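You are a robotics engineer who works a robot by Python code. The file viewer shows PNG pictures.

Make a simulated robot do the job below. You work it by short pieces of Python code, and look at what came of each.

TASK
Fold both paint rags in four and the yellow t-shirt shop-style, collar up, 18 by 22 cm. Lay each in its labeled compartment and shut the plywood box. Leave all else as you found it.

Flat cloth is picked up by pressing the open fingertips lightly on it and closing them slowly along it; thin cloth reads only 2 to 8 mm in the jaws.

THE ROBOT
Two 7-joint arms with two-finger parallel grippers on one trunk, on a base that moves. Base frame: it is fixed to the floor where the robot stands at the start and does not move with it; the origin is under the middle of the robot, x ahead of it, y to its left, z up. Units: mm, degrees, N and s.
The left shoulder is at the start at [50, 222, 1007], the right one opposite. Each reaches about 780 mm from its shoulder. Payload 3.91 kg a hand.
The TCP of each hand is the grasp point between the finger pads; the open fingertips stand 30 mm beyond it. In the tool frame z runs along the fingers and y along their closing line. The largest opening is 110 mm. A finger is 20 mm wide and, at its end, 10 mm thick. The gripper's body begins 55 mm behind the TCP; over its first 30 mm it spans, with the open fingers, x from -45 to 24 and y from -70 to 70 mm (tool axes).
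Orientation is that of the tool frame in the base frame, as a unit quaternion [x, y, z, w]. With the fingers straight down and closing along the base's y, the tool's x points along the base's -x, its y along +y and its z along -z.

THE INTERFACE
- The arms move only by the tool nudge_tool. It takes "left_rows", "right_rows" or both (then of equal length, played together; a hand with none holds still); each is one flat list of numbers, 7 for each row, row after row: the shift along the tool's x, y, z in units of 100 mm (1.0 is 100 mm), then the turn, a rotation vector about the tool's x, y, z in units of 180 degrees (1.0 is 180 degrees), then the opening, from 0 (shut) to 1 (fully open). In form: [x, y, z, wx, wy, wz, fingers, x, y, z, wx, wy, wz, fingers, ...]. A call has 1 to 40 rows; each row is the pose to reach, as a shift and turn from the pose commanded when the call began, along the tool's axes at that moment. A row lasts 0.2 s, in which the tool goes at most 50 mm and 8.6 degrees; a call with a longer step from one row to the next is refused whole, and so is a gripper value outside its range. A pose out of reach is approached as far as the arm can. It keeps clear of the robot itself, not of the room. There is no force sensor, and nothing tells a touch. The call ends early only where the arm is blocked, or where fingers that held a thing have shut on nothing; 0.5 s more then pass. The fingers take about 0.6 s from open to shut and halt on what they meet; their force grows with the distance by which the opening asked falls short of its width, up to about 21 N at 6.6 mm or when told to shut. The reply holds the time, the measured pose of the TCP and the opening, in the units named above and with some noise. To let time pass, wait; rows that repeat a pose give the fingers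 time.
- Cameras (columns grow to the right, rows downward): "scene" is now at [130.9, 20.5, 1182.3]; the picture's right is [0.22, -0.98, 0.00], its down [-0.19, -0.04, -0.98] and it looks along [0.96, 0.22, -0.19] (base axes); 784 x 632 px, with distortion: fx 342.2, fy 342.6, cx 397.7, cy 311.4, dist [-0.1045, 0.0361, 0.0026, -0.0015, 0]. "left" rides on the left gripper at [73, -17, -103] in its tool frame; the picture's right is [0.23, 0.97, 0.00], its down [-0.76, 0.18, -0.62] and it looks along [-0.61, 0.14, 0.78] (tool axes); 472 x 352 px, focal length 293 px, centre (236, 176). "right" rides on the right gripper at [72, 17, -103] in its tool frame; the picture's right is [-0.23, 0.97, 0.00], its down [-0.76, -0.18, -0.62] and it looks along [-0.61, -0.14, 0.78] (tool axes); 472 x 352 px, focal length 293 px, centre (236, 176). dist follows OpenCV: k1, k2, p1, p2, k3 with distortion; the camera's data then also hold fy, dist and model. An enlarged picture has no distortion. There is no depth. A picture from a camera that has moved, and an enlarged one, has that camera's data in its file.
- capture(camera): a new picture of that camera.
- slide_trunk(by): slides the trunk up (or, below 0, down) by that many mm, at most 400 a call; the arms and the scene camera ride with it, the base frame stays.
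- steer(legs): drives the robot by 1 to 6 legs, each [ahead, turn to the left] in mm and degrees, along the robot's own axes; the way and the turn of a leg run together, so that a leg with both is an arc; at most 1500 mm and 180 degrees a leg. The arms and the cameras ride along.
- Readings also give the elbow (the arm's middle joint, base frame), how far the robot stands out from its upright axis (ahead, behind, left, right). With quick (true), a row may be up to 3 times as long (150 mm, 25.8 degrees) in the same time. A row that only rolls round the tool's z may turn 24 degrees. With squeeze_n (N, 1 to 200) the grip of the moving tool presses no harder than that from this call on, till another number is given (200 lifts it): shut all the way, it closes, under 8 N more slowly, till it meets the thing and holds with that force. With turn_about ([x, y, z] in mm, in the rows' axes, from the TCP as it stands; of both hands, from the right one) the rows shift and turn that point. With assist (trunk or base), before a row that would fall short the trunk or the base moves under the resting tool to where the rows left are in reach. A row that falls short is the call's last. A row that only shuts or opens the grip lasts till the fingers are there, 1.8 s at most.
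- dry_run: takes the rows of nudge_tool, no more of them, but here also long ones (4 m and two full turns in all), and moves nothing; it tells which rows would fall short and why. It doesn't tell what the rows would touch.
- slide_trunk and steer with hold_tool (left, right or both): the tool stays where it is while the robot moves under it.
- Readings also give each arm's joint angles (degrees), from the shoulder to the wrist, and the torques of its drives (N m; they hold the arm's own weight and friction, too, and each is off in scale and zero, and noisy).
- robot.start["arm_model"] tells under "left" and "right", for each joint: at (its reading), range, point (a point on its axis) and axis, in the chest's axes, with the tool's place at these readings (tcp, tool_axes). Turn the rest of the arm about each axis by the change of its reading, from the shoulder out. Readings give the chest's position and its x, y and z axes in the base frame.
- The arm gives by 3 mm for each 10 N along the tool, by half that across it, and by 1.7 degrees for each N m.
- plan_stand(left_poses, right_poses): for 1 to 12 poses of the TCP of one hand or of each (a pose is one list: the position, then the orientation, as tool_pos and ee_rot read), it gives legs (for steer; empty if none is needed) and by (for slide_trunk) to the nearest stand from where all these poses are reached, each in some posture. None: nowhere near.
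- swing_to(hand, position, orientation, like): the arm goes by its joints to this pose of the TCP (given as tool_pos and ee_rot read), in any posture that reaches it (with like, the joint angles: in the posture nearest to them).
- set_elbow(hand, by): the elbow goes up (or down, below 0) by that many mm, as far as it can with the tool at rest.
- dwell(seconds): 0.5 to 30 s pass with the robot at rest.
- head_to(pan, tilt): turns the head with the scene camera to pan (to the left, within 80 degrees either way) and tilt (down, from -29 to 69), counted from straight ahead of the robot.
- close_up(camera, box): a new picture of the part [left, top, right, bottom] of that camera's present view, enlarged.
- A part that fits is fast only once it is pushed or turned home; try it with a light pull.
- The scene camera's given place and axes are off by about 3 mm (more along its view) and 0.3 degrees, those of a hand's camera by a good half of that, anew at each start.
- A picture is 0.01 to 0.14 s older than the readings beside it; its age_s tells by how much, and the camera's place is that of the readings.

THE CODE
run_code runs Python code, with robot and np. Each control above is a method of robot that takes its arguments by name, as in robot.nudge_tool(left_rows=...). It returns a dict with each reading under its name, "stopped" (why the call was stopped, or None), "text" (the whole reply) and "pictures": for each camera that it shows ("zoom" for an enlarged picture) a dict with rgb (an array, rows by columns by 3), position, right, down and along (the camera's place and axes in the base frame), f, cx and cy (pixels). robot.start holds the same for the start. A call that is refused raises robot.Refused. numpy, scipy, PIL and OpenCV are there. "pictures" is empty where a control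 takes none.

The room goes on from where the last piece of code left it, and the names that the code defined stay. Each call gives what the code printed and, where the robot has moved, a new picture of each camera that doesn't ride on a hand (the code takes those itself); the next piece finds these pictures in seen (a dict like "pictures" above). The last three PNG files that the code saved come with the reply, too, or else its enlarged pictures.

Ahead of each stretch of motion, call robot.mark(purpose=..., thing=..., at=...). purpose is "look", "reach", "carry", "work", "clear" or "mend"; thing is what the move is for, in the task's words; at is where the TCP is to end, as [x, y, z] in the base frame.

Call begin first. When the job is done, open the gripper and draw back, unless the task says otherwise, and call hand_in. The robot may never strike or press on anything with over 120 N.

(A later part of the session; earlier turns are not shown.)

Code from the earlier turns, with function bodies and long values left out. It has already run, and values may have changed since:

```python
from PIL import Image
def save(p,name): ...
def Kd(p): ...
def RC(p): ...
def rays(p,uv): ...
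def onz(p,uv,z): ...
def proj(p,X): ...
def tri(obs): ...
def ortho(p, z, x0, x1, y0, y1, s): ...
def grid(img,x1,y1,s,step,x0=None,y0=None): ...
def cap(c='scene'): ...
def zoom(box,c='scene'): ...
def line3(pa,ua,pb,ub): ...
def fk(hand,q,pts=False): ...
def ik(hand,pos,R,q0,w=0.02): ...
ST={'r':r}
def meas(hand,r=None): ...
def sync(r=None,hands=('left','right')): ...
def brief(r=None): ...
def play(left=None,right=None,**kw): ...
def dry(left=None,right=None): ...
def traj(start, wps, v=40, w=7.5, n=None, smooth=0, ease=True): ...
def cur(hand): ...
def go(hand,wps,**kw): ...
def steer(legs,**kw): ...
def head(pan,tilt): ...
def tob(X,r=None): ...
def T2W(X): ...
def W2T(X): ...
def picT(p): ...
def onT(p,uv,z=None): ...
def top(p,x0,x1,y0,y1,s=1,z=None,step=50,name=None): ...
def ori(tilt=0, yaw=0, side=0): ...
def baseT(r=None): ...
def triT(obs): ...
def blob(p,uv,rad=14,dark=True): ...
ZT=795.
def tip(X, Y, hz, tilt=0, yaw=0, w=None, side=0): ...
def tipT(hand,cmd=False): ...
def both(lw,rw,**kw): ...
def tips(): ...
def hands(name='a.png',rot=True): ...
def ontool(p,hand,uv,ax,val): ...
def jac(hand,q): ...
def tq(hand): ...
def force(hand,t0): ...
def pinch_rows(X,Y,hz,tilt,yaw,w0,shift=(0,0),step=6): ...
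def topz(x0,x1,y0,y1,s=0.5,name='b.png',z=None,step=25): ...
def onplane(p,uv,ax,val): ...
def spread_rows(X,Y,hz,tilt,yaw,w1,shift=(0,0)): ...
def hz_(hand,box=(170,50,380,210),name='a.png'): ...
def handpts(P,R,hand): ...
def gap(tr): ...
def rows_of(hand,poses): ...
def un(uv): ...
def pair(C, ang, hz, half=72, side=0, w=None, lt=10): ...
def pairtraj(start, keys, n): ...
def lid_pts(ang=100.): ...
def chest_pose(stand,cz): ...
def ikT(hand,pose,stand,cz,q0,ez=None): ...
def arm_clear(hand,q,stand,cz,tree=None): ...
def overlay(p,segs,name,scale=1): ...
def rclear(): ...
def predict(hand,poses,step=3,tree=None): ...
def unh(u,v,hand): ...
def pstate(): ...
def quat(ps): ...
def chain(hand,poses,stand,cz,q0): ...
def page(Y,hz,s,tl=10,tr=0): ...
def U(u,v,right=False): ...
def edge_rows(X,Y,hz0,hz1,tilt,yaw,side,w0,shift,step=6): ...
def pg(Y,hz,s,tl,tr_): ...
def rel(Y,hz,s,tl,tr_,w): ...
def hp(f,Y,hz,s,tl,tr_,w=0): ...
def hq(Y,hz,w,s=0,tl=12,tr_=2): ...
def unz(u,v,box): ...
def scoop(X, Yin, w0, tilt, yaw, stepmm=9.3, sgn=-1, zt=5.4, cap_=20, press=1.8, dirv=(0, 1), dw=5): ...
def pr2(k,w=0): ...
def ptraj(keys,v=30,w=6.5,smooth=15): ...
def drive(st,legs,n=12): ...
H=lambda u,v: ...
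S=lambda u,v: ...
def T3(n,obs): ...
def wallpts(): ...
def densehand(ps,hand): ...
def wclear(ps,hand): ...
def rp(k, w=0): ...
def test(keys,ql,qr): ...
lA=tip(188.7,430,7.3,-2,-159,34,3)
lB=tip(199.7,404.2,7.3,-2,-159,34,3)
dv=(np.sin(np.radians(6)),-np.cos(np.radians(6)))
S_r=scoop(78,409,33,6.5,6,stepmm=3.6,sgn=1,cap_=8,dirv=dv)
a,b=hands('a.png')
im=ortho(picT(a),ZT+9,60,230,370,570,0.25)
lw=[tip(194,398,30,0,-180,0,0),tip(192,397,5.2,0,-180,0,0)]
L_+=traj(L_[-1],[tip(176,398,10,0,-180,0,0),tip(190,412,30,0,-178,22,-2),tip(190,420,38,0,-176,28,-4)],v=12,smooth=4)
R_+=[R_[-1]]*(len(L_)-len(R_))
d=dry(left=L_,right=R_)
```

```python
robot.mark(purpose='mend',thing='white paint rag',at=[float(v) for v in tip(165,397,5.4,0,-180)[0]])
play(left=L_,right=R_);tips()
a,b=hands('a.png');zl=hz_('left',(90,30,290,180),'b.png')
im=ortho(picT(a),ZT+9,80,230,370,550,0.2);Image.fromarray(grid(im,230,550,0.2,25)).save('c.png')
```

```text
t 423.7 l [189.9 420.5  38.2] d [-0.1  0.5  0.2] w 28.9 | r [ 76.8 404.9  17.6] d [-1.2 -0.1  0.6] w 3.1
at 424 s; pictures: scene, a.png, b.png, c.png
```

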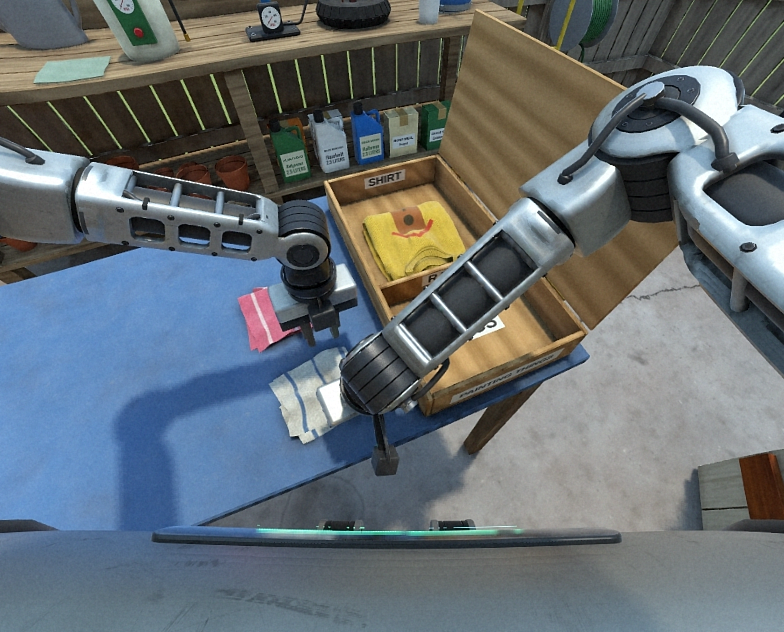

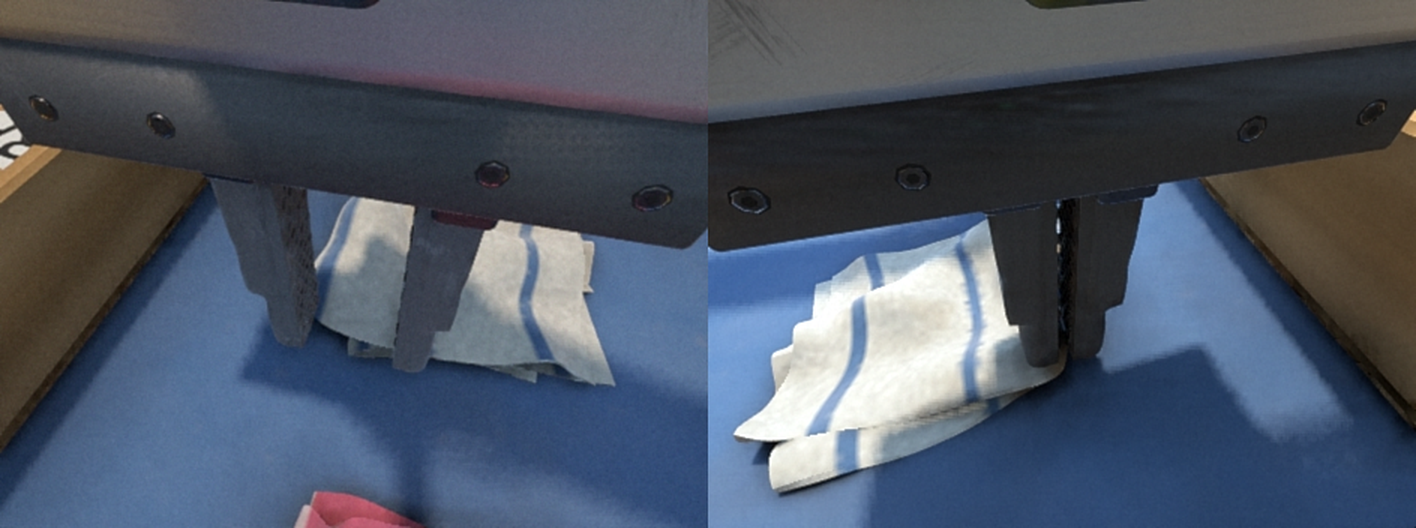

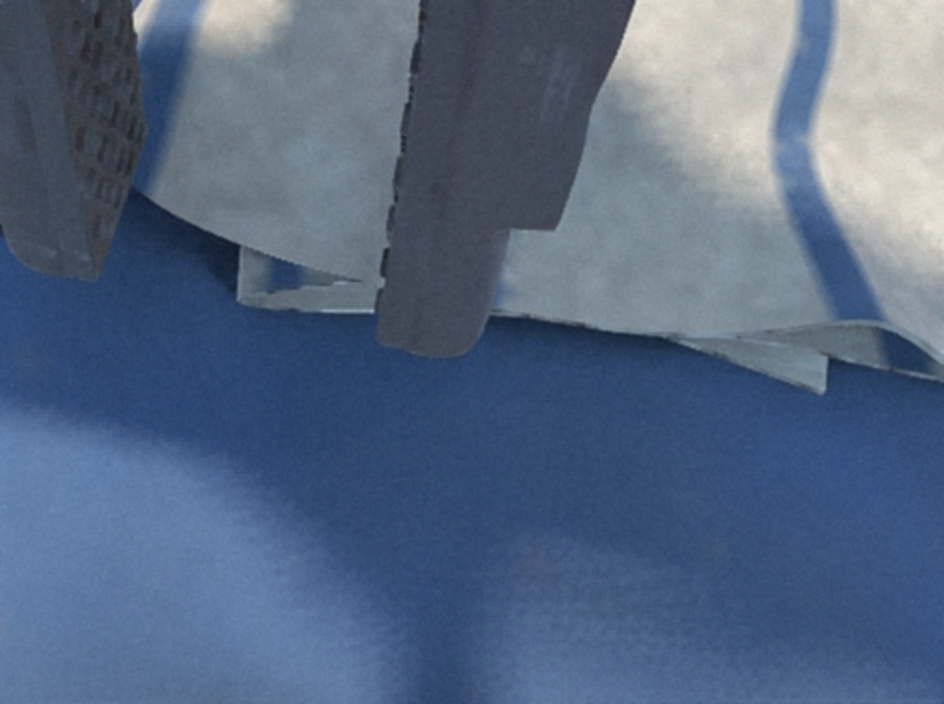

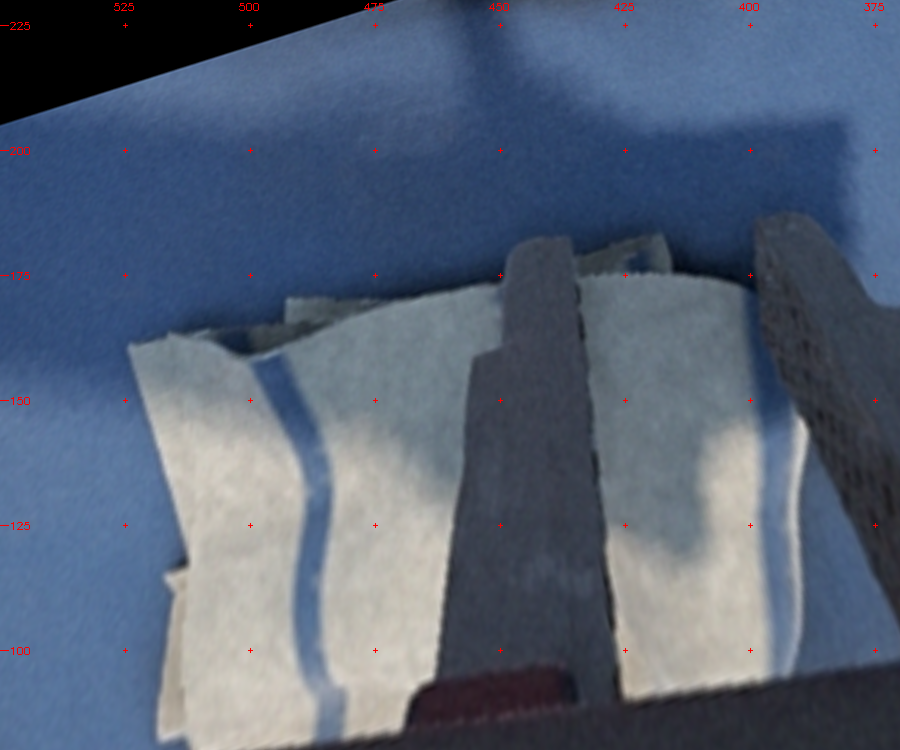

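```python
print(onplane(zl,[H(238,302),H(241,246),H(362,281),H(378,312)],2,ZT+8).round(1),onplane(zl,[H(241,246),H(362,281)],2,ZT+11).round(1))
X0=185.0
L_=traj(cur('left'),[tip(X0+1,419,20,-1,-180,22,-5),tip(X0,418.5,5.2,-1,-180,22,-5)],v=9,smooth=3)
L_+=[tip(X0,421.5,5.2,-1,-180,17,-5),tip(X0,424.5,5.2,-1,-180,13,-5),tip(X0,428,5.3,-1,-180,0,-5),tip(X0,428,5.3,-1,-180,0,-5)]
d=dry(left=L_);print(d);assert 'every row' in d
robot.mark(purpose='reach',thing='white paint rag',at=[float(v) for v in L_[-1][0]])
play(left=L_);tips()
zl=hz_('left',(170,70,290,160),'b.png')
```

```text
[[182.6 417.3   8. ]
 [174.7 415.2   8. ]
 [174.3 432.    8. ]
 [178.  435.1   8. ]] [[176.2 415.5  11. ]
 [175.9 432.   11. ]]
every row is in reach
t 425.7 l [184.3 425.9   8.1] d [-0.7 -2.1  2.8] w 4.8 | r [ 76.6 404.9  17.6] d [-1.4 -0.1  0.6] w 3.1
at 426 s; pictures: scene, b.png
```

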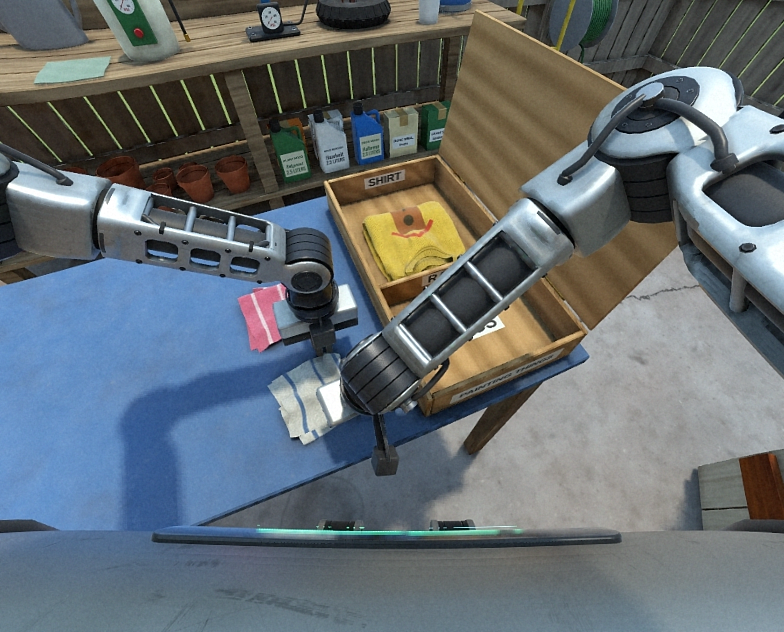

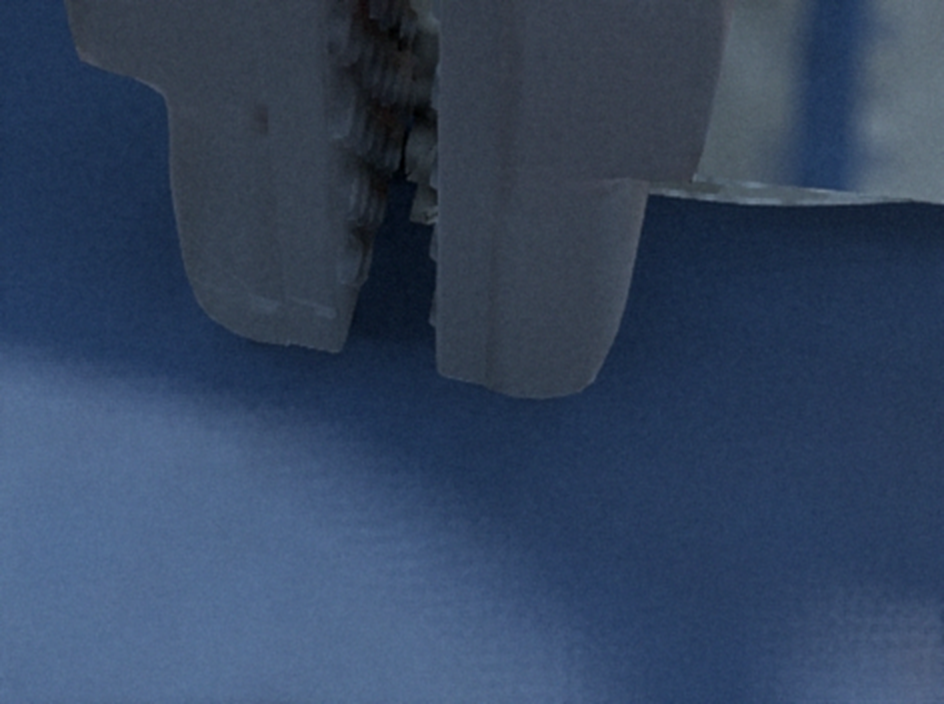

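```python
tr=both([tip(183,430,28,2,-176,0,-4),tip(182,436,62,5,-172,0,-2)],[tip(78,409,32,14,7,0,5),tip(79,416,64,11,9,0,2)],v=12,smooth=5)
d=dry(**tr);print(d,gap(tr));assert 'every row' in d
robot.mark(purpose='carry',thing='white paint rag',at=[float(v) for v in tip(172,172,18)[0]])
play(**tr);tips()
a,b=hands('a.png');zl=hz_('left',(110,20,330,185),'b.png');zz=zoom((255,290,405,450));save(zz,'c.png')
```

```text
every row is in reach [40. 40. 41. 40. 40. 39. 39.]
t 427.6 l [181.5 435.9  62. ] d [-0.5 -0.1  0. ] w 1.7 | r [ 78.3 415.7  63.8] d [-0.7 -0.3 -0.2] w 3.1
at 428 s; pictures: scene, a.png, b.png, c.png
```

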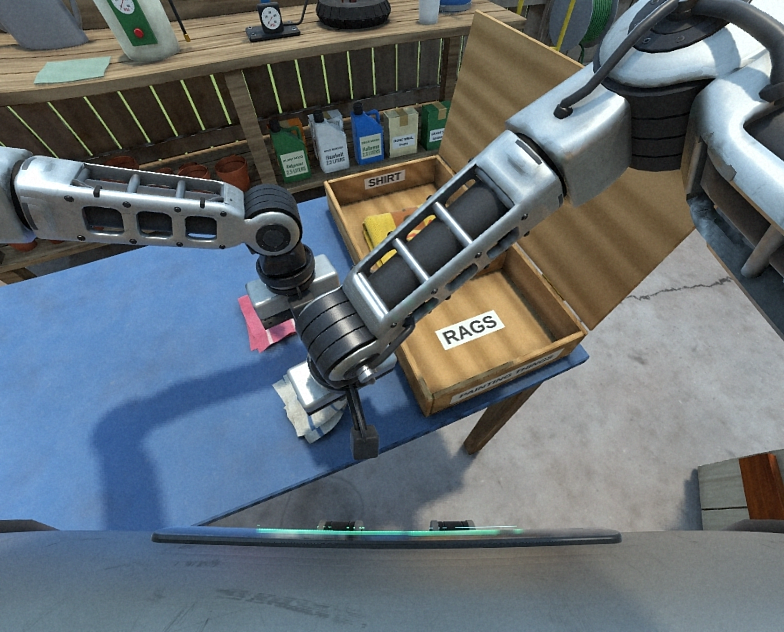

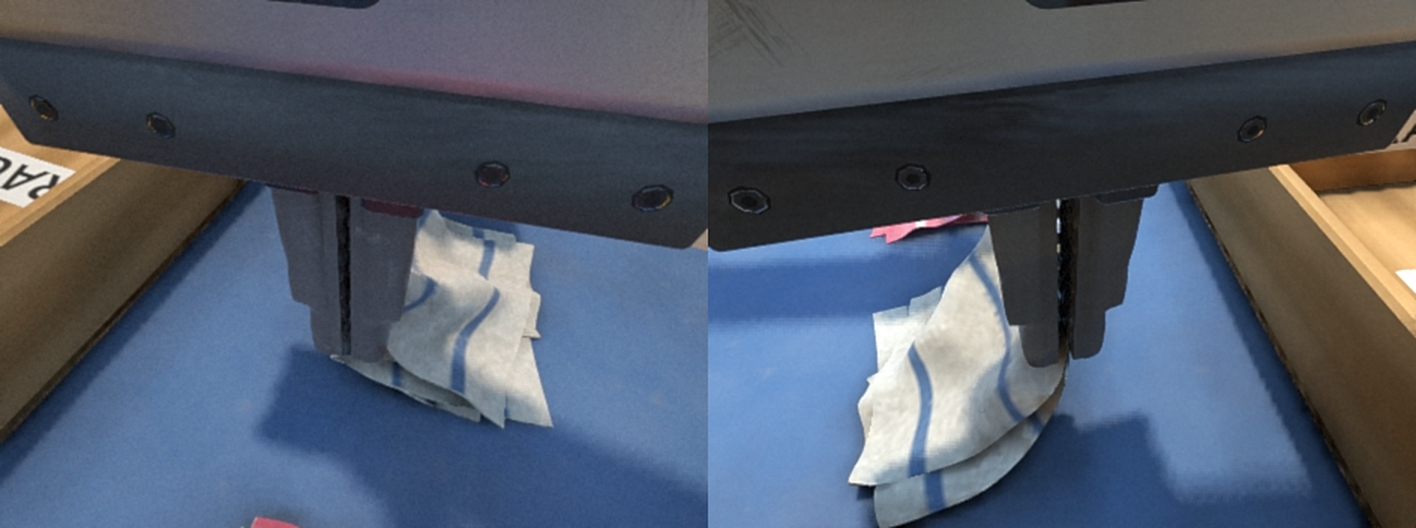

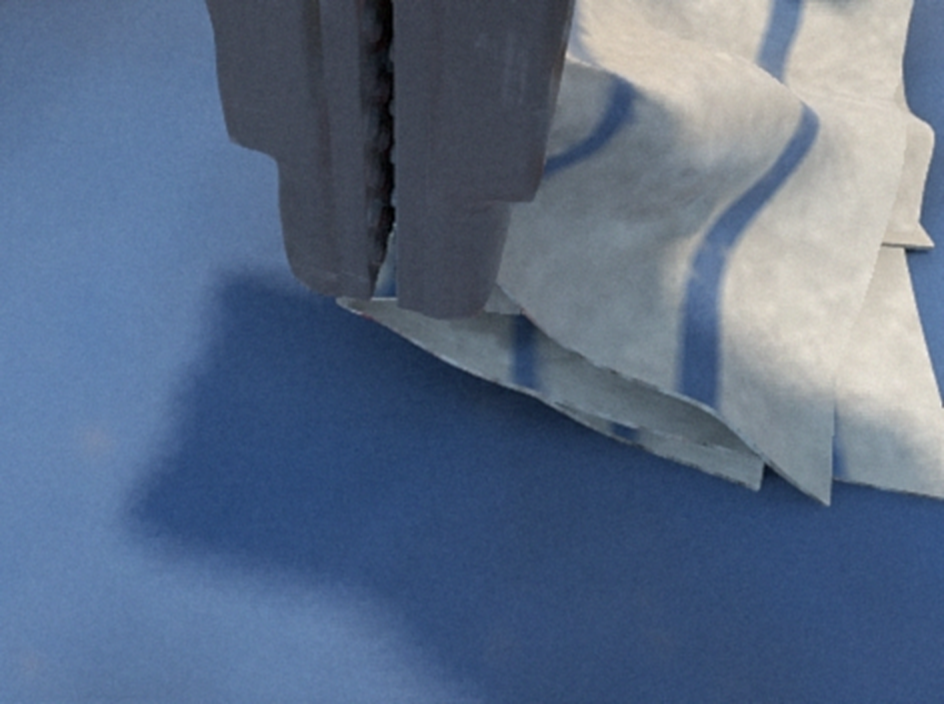

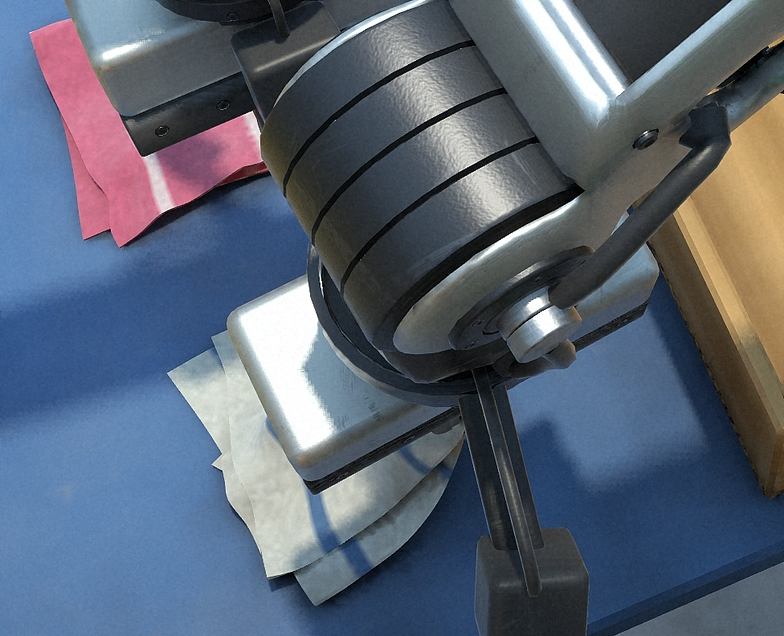

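```python
tr=both([tip(178,424,34,4,-176,0,-2),tip(174,412,13,4,-180,0,0)],[tip(78,408,34,11,7,0,2),tip(78,404,17,11,6,0,2)],v=16,smooth=5)
L_=tr['left']+[tip(174,410,13,4,-180,16,0),tip(174,408,16,4,-180,28,0)];R_=tr['right']+[tip(78,403,17,11,6,16,2),tip(78,402,20,11,6,28,2)]
lw=[tip(182,410,60,4,-180,32,0),tip(300,420,85,2,-180,34,-4),tip(348,422,46,0,-180,34,-6)]
rw=[tip(82,404,62,11,5,32,2),tip(190,418,85,9,2,34,4),tip(238,422,47,7,0,34,6)]
n=max(len(traj(L_[-1],lw,v=34)),len(traj(R_[-1],rw,v=34)))
L_+=traj(L_[-1],lw,n=n,smooth=20);R_+=traj(R_[-1],rw,n=n,smooth=20)
d=dry(left=L_,right=R_);print(d,gap(dict(left=L_,right=R_)));print([wclear(x,'right') for x in R_]);assert 'every row' in d
robot.mark(purpose='reach',thing='pink paint rag',at=[float(v) for v in tip(238,422,8)[0]])
play(left=L_,right=R_);tips()
a,b=hands('a.png')
im=ortho(picT(a),ZT+9,270,400,380,510,0.25);im2=ortho(picT(b),ZT+9,190,320,380,510,0.25)
Image.fromarray(np.hstack([grid(im,400,510,0.25,25),grid(im2,320,510,0.25,25)])).save('c.png')
zr=hz_('right',(170,10,390,175),'b.png')
```

```text
every row is in reach [37. 34. 31. 26. 25. 24. 24. 26. 28. 29. 30. 31. 32. 31. 31.]
[67, 55, 43, 32, 28, 27, 29, 42, 52, 57, 62, 66, 67, 65, 60]
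t 431.0 l [347.  422.1  45.4] d [-1.   0.1 -0.6] w 32.3 | r [237.1 422.2  46.6] d [-0.9  0.2 -0.4] w 32.3
at 431 s; pictures: scene, a.png, c.png, b.png
```

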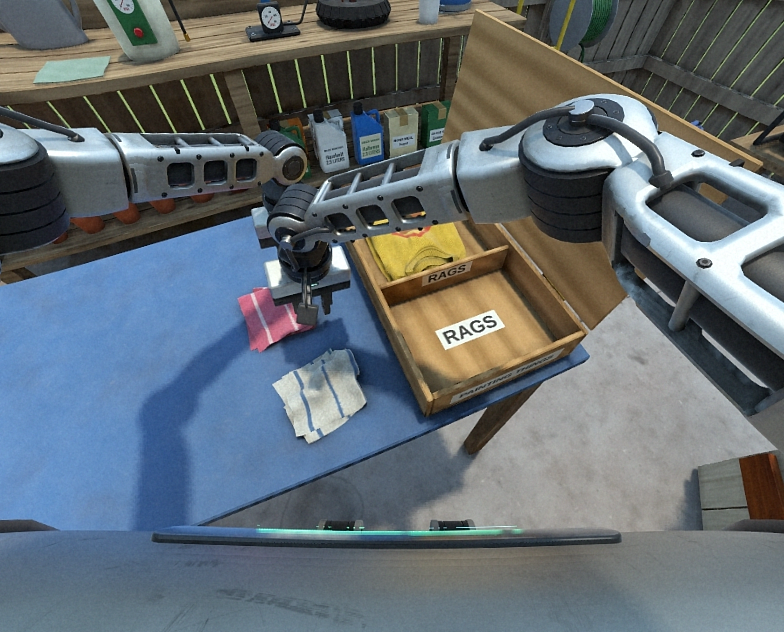

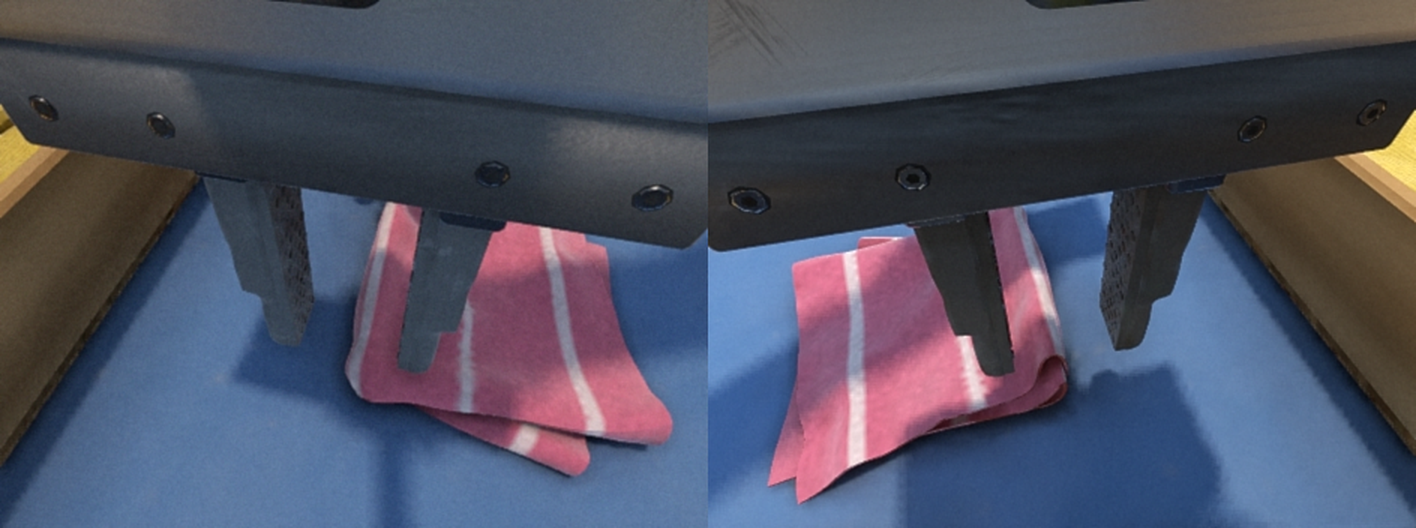

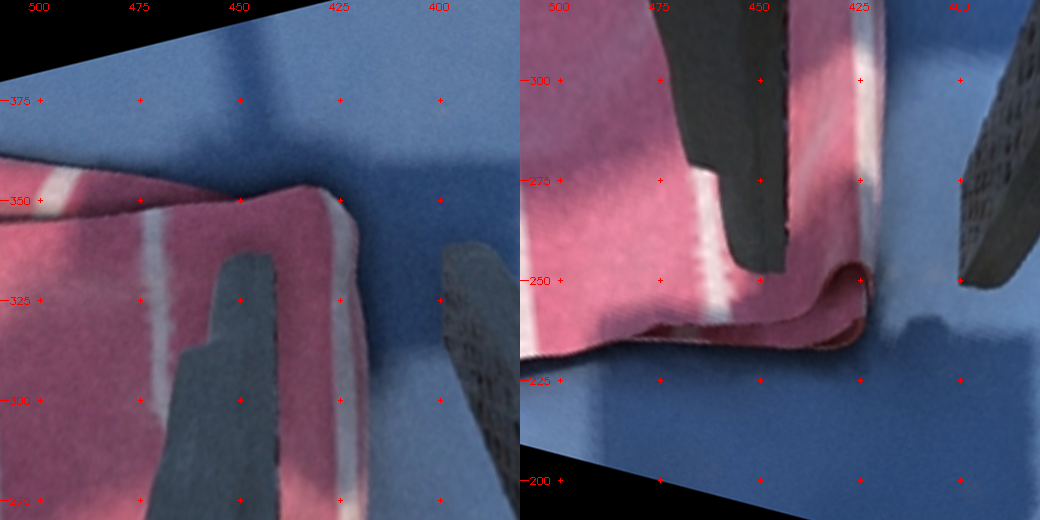

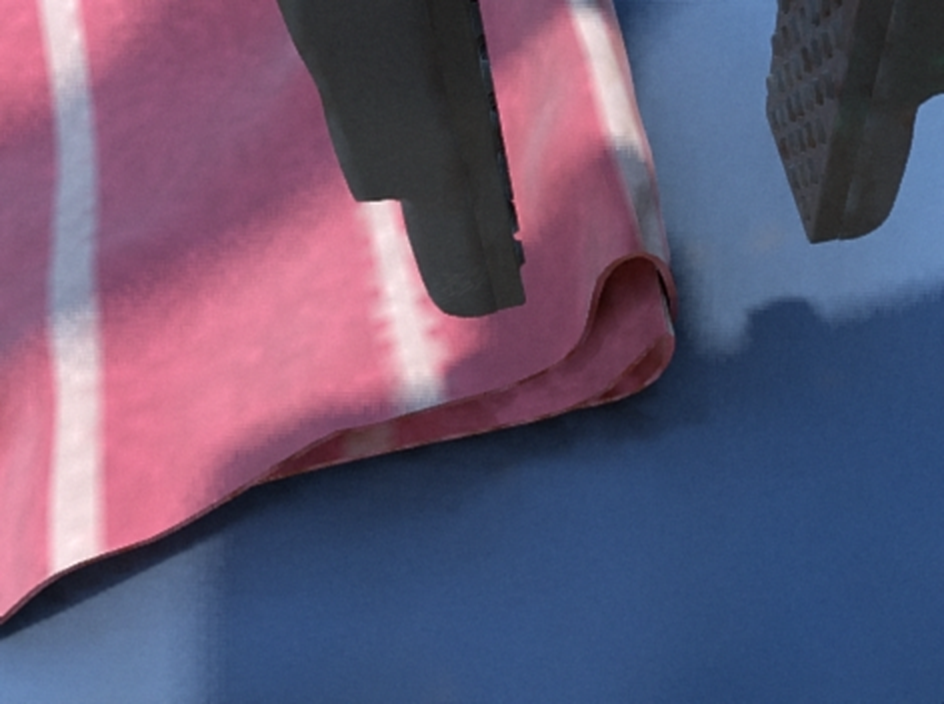

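```python
S_l=scoop(342,443,34,5,-180,stepmm=4.3,sgn=-1,cap_=12,dirv=(0,-1));S_r=scoop(248,444,34,9,0,stepmm=4.3,sgn=1,cap_=12,dirv=(0,-1))
L_=traj(cur('left'),[S_l[0]],n=5)+S_l[1:];R_=traj(cur('right'),[S_r[0]],n=5)+S_r[1:]
d=dry(left=L_,right=R_);print(d,gap(dict(left=L_,right=R_)),min(wclear(x,'right') for x in R_));assert 'every row' in d
play(left=L_,right=R_);tips()
hands('b.png')
if min(ST['r']['left_gripper_width'],ST['r']['right_gripper_width'])>2.5:
    robot.mark(purpose='carry',thing='pink paint rag',at=[float(v) for v in tip(76,172,18)[0]])
    P=[rp((295,448,0,60,47,6,5,9)),rp((290,468,0,130,47,2,5,9))]
    tr=both([x[0] for x in P],[x[1] for x in P],v=24,smooth=10);d=dry(**tr);print(d);assert 'every row' in d
    play(**tr);tips();hands('a.png');zz=zoom((200,200,380,380));save(zz,'c.png')
```

```text
every row is in reach [30. 29. 28. 26. 26. 26. 26. 26. 26. 26. 26.] 43
t 438.5 l [341.6 438.3   9.5] d [-0.4 -0.3  2.5] w 6.5 | r [246.8 440.2   9. ] d [-1.2  0.6  1.3] w 3.7
every row is in reach
t 440.5 l [336.4 468.2 130.5] d [-0.6  0.2 -0.3] w 3.1 | r [242.2 468.2 131.8] d [-0.8  0.2  0.3] w 3.7
at 442 s; pictures: scene, b.png, a.png, c.png
```

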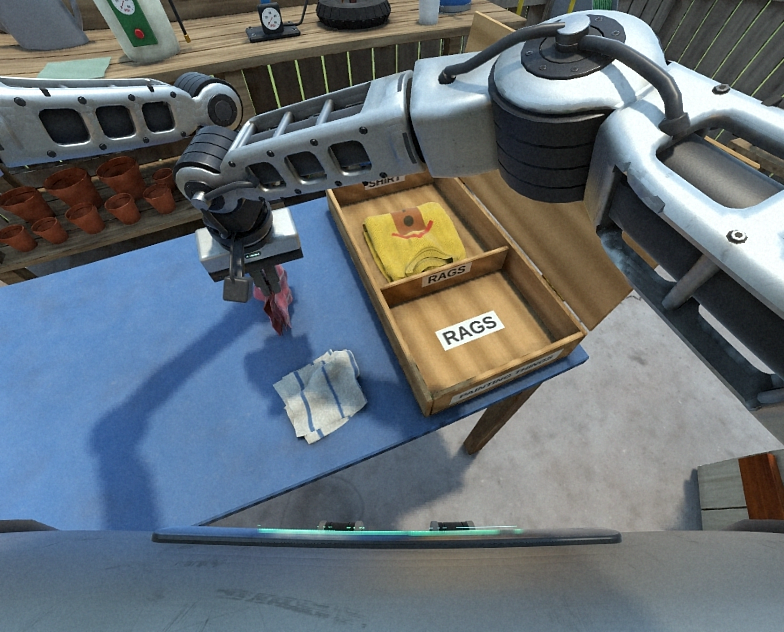

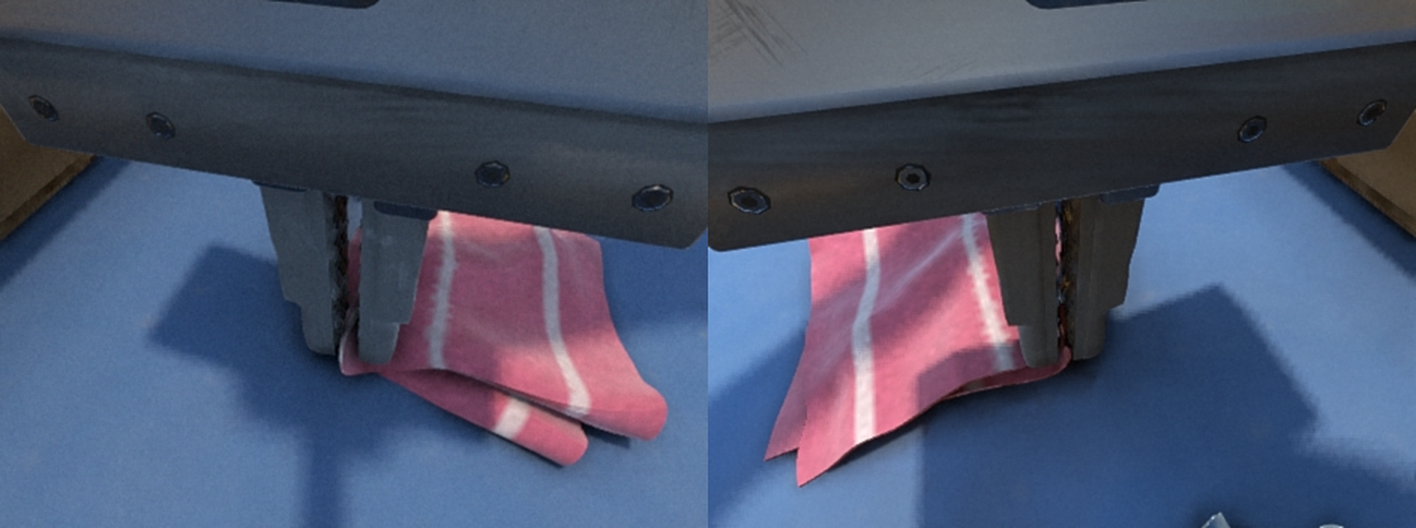

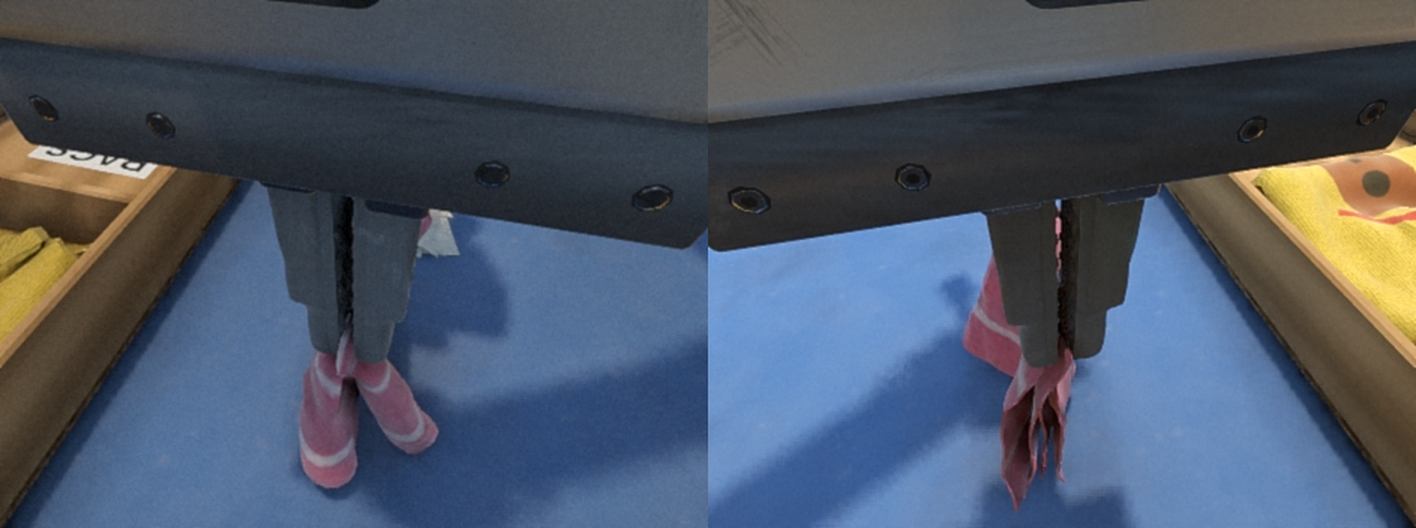

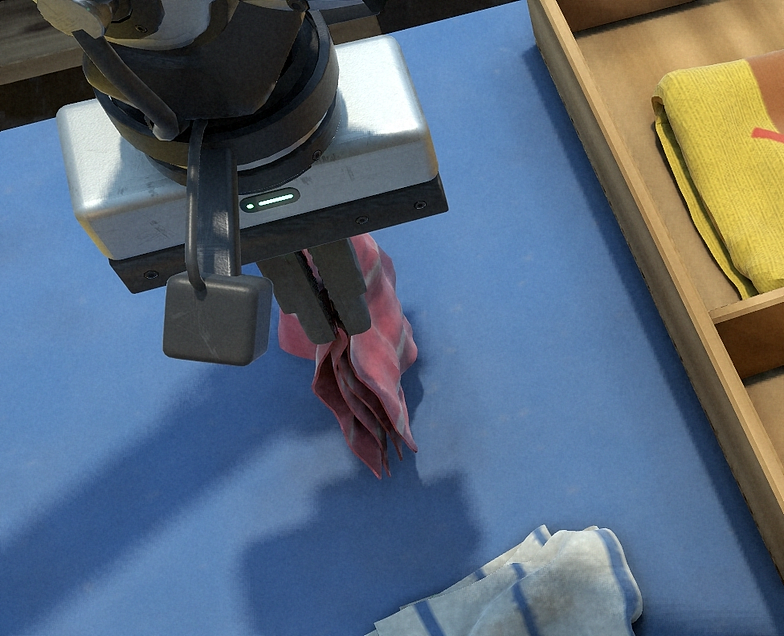

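```python
ks=[(235,440,0,195,47,0,5,9),(140,340,0,205,47,0,5,9),(123,274,0,185,47,0,5,9),(123,270,0,130,47,-2,5,9),(123,228,0,100,47,-4,5,9),(123,166,0,26,47,-6,5,9)]
P=[rp(k) for k in ks];tr=both([x[0] for x in P],[x[1] for x in P],v=26,smooth=14)
print(dry(**tr),gap(tr));predict('right',tr['right'],2);print([wclear(x,'right') for x in tr['right']],[wclear(x,'left') for x in tr['left']])
```

```text
every row is in reach [26. 26. 26. 26. 26. 26. 26. 26. 26. 26. 26. 26. 26. 26. 26. 26. 26. 26. 26. 26. 26.]
[231. 463. 965.] 0 [  96.  -18. -110.   67.  -83.   67. -118.] [204. 185. 212. 388.] [  44.  230. 1235.]
[ 200.  448. 1002.] 0 [ 103.  -12. -107.   80.  -82.   69. -112.] [193. 173. 200. 380.] [  38.  202. 1269.]
[ 167.  423. 1023.] 0 [ 107.   -5. -106.   92.  -82.   69. -107.] [179. 159. 186. 360.] [  26.  169. 1293.]
[ 132.  386. 1027.] 0 [ 110.    3. -107.  105.  -83.   68. -103.] [158. 138. 165. 325.] [   9.  129. 1306.]
[  98.  350. 1030.] 0 [ 112.   11. -108.  116.  -85.   67. -100.] [144. 124. 151. 289.] [ -13.   91. 1316.]
[  80.  306. 1021.] 0 [ 112.   20. -111.  124.  -88.   66. -101.] [129. 109. 136. 245.] [ -39.   52. 1313.]
[ 72. 274. 995.] 0 [ 111.   26. -116.  126.  -94.   64. -103.] [115.  95. 117. 209.] [ -54.   30. 1300.]
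[ 71. 261. 950.] 0 [ 106.   25. -122.  125. -103.   62. -101.] [ 91.  71.  93. 190.] [ -45.   30. 1276.]
[ 71. 224. 918.] 0 [ 103.   28. -127.  123. -109.   60. -103.] [ 78.  58.  72. 150.] [ -57.   15. 1260.]
[ 71. 191. 879.] 0 [  99.   31. -132.  120. -115.   56. -106.] [ 65.  45.  52. 113.] [ -65.    4. 1239.]
[ 71. 169. 852.] 0 [  96.   33. -135.  116. -119.   53. -108.] [58. 38. 40. 87.] [ -71.   -2. 1224.]
[ 71. 169. 852.] 0 [  96.   33. -135.  116. -119.   53. -108.] [58. 38. 40. 87.] [ -71.   -2. 1224.]
[150, 152, 157, 160, 154, 145, 138, 133, 130, 126, 120, 112, 96, 73, 60, 55, 47, 43, 40, 37, 31] [150, 152, 157, 160, 154, 145, 138, 133, 130, 126, 120, 112, 96, 73, 60, 62, 52, 46, 45, 43, 42]
at 442 s; pictures: scene
```

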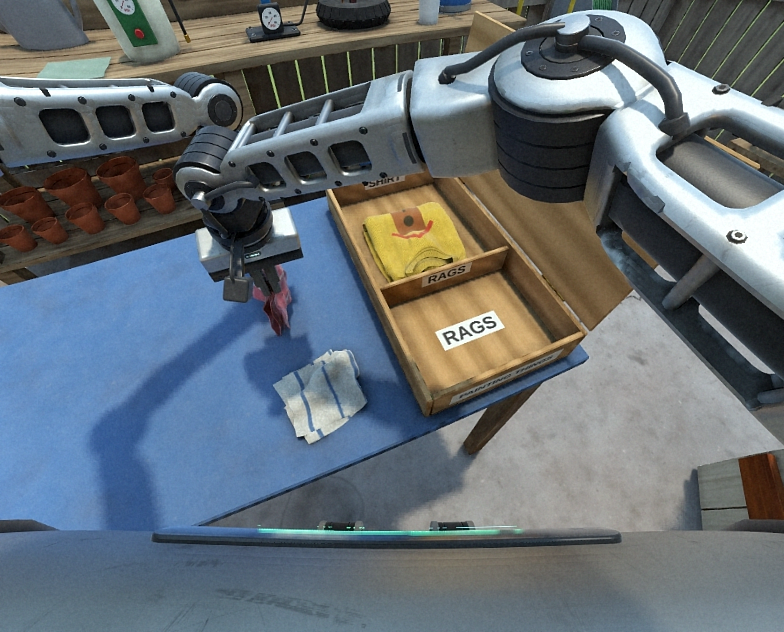

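```python
k=14
play(left=tr['left'][:k],right=tr['right'][:k]);tips();c=rclear();print(c)
predict('right',tr['right'][k:],2)
qr=np.array(ST['r']['right_joint angles']);mn=99
for ps in tr['right'][k:]:
    qr,e=ikT('right',ps,baseT(),ST['r']['chest position'][2],qr);mn=min(mn,arm_clear('right',qr,baseT(),ST['r']['chest position'][2])[0].min())
print(mn)
if mn>=22:
    play(left=tr['left'][k:],right=tr['right'][k:]);tips();print(rclear())
hands('a.png');zz=zoom((370,230,600,420));save(zz,'c.png')
```

```text
t 445.6 l [169.5 270.1 145. ] d [-0.5 -0.1 -0.5] w 3.1 | r [ 75.1 269.9 145.9] d [-0.9 -0.3 -0.3] w 3.7
(array([109.,  89., 110., 202.]), array([ -46.,   36., 1293.]))
[ 71. 261. 950.] 0 [ 108.   24. -123.  125. -102.   60. -100.] [ 98.  78.  99. 190.] [ -44.   34. 1282.]
[ 71. 224. 918.] 0 [ 105.   27. -129.  123. -108.   58. -103.] [ 84.  64.  77. 150.] [ -55.   18. 1266.]
[ 71. 191. 879.] 0 [ 101.   30. -133.  120. -114.   55. -105.] [ 68.  48.  54. 113.] [ -63.    7. 1244.]
[ 71. 169. 852.] 0 [  98.   32. -136.  116. -118.   52. -107.] [59. 39. 42. 87.] [ -67.    1. 1229.]
[ 71. 169. 852.] 0 [  98.   32. -136.  116. -118.   52. -107.] [59. 39. 42. 87.] [ -67.    1. 1229.]
39.0
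t 447.8 l [168.8 165.7  27.1] d [-1.2 -0.3  0.2] w 3.4 | r [ 75.6 165.3  27.1] d [-0.4 -0.7 -0.4] w 3.7
(array([57., 37., 39., 86.]), array([ -89.,  -15., 1196.]))
at 448 s; pictures: scene, a.png, c.png
```

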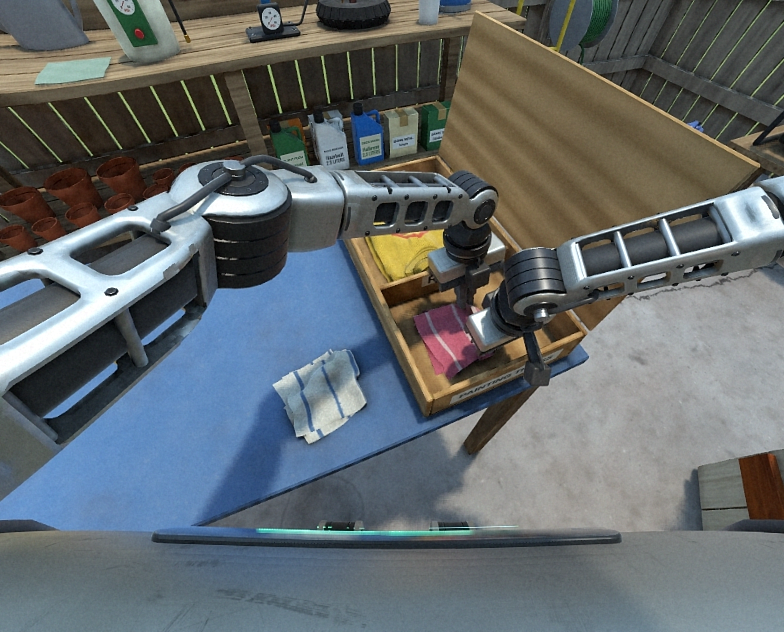

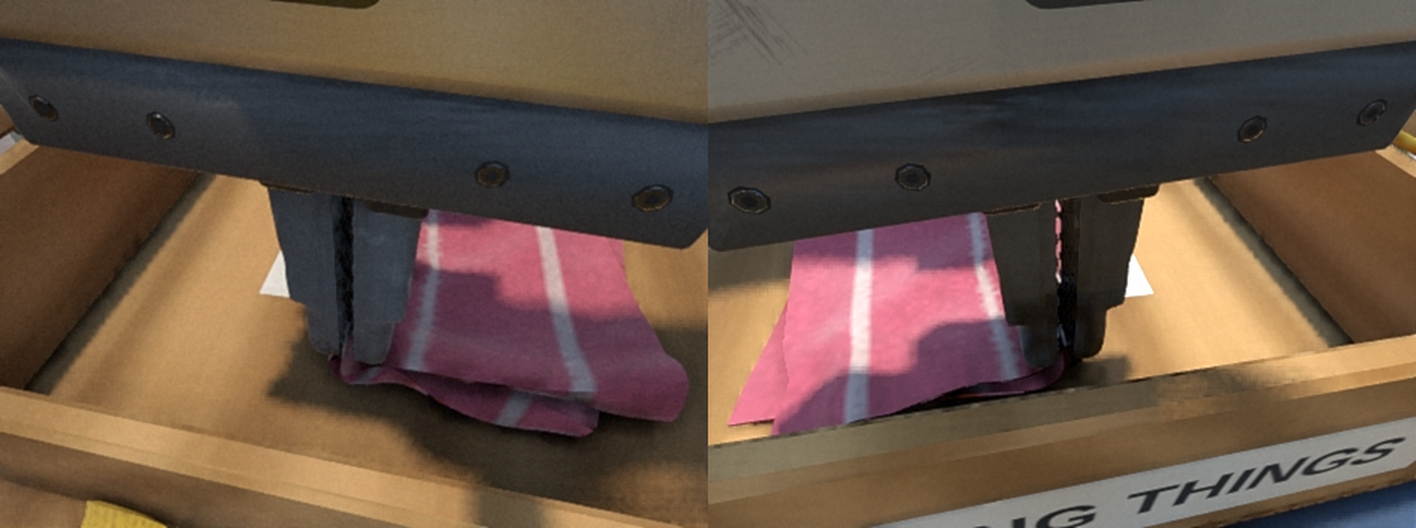

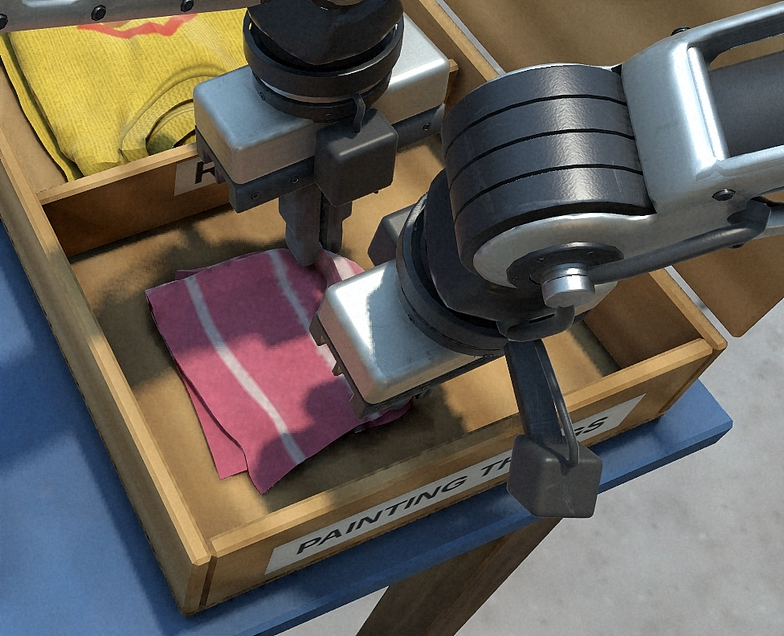

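```python
ks=[((123,163,0,20,47,-5,5,9),0),((123,158,0,19,47,-4,5,9),15),((123,151,0,19,47,-3,5,9),26),((123,148,0,22,47,-3,5,9),32),((123,148,0,40,47,-3,5,9),34),((123,152,0,72,47,-3,5,9),34)]
P=[rp(k,w_) for k,w_ in ks];L_=[x[0] for x in P];R_=[x[1] for x in P]
lw=[tip(175,190,125,4,-180,34,2),tip(230,400,160,0,-150,34,0),tip(215,570,150,0,-110,34,0)]
rw=[tip(76,185,125,9,0,34,-2),tip(95,280,150,8,-25,34,0),tip(120,340,150,5,-60,34,0)]
n=max(len(traj(L_[-1],lw,v=36)),len(traj(R_[-1],rw,v=36)))
L_+=traj(L_[-1],lw,n=n,smooth=22);R_+=traj(R_[-1],rw,n=n,smooth=22)
d=dry(left=L_,right=R_);print(d,gap(dict(left=L_,right=R_)));predict('right',R_,3);print(min(wclear(x,'right') for x in R_),min(wclear(x,'left') for x in L_))
```

```text
every row is in reach [ 26.  26.  26.  26.  26.  26.  27.  31.  31.  27.  31.  31.  39.  50.  62.  76.  94. 102. 109. 108. 109.]
[ 71. 166. 846.] 0 [  89.   38. -126.  115. -121.   58. -113.] [60. 40. 39. 81.] [ -93.  -17. 1193.]
[ 71. 150. 848.] 0 [  90.   42. -127.  114. -119.   55. -118.] [77. 57. 39. 64.] [-109.  -27. 1197.]
[ 71. 161. 910.] 0 [  98.   44. -123.  121. -111.   61. -119.] [99. 79. 50. 85.] [-117.  -31. 1230.]
[ 77. 211. 956.] 0 [ 101.   37. -117.  124. -103.   67. -106.] [ 88.  68.  70. 140.] [ -88.  -11. 1251.]
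[ 89. 269. 971.] 0 [ 101.   25. -112.  121.  -99.   71.  -84.] [ 72.  52.  78. 192.] [ -41.   29. 1256.]
[101. 303. 975.] 0 [ 100.   17. -109.  115.  -95.   74.  -67.] [ 76.  56.  83. 224.] [ -15.   60. 1254.]
[113. 330. 975.] 0 [  99.   11. -107.  108.  -91.   76.  -53.] [ 88.  68.  95. 254.] [   3.   87. 1249.]
[119. 342. 975.] 0 [  98.    8. -107.  105.  -90.   76.  -46.] [ 95.  75. 102. 269.] [  10.   99. 1247.]
27 40
at 448 s; pictures: scene
```

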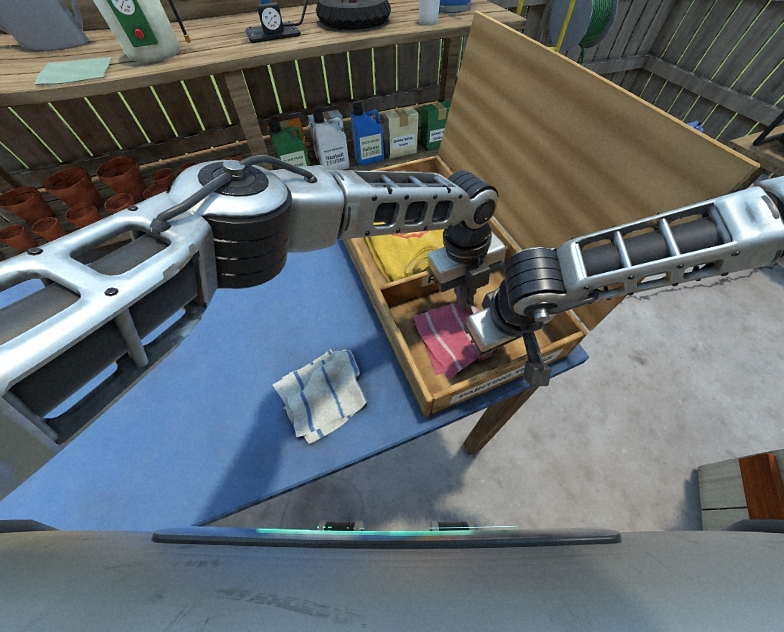

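```python
zw=topz(20,220,360,560,0.22,'b.png',ZT+9);save(zw,'a.png')
```

```text
at 448 s; pictures: b.png, a.png
```

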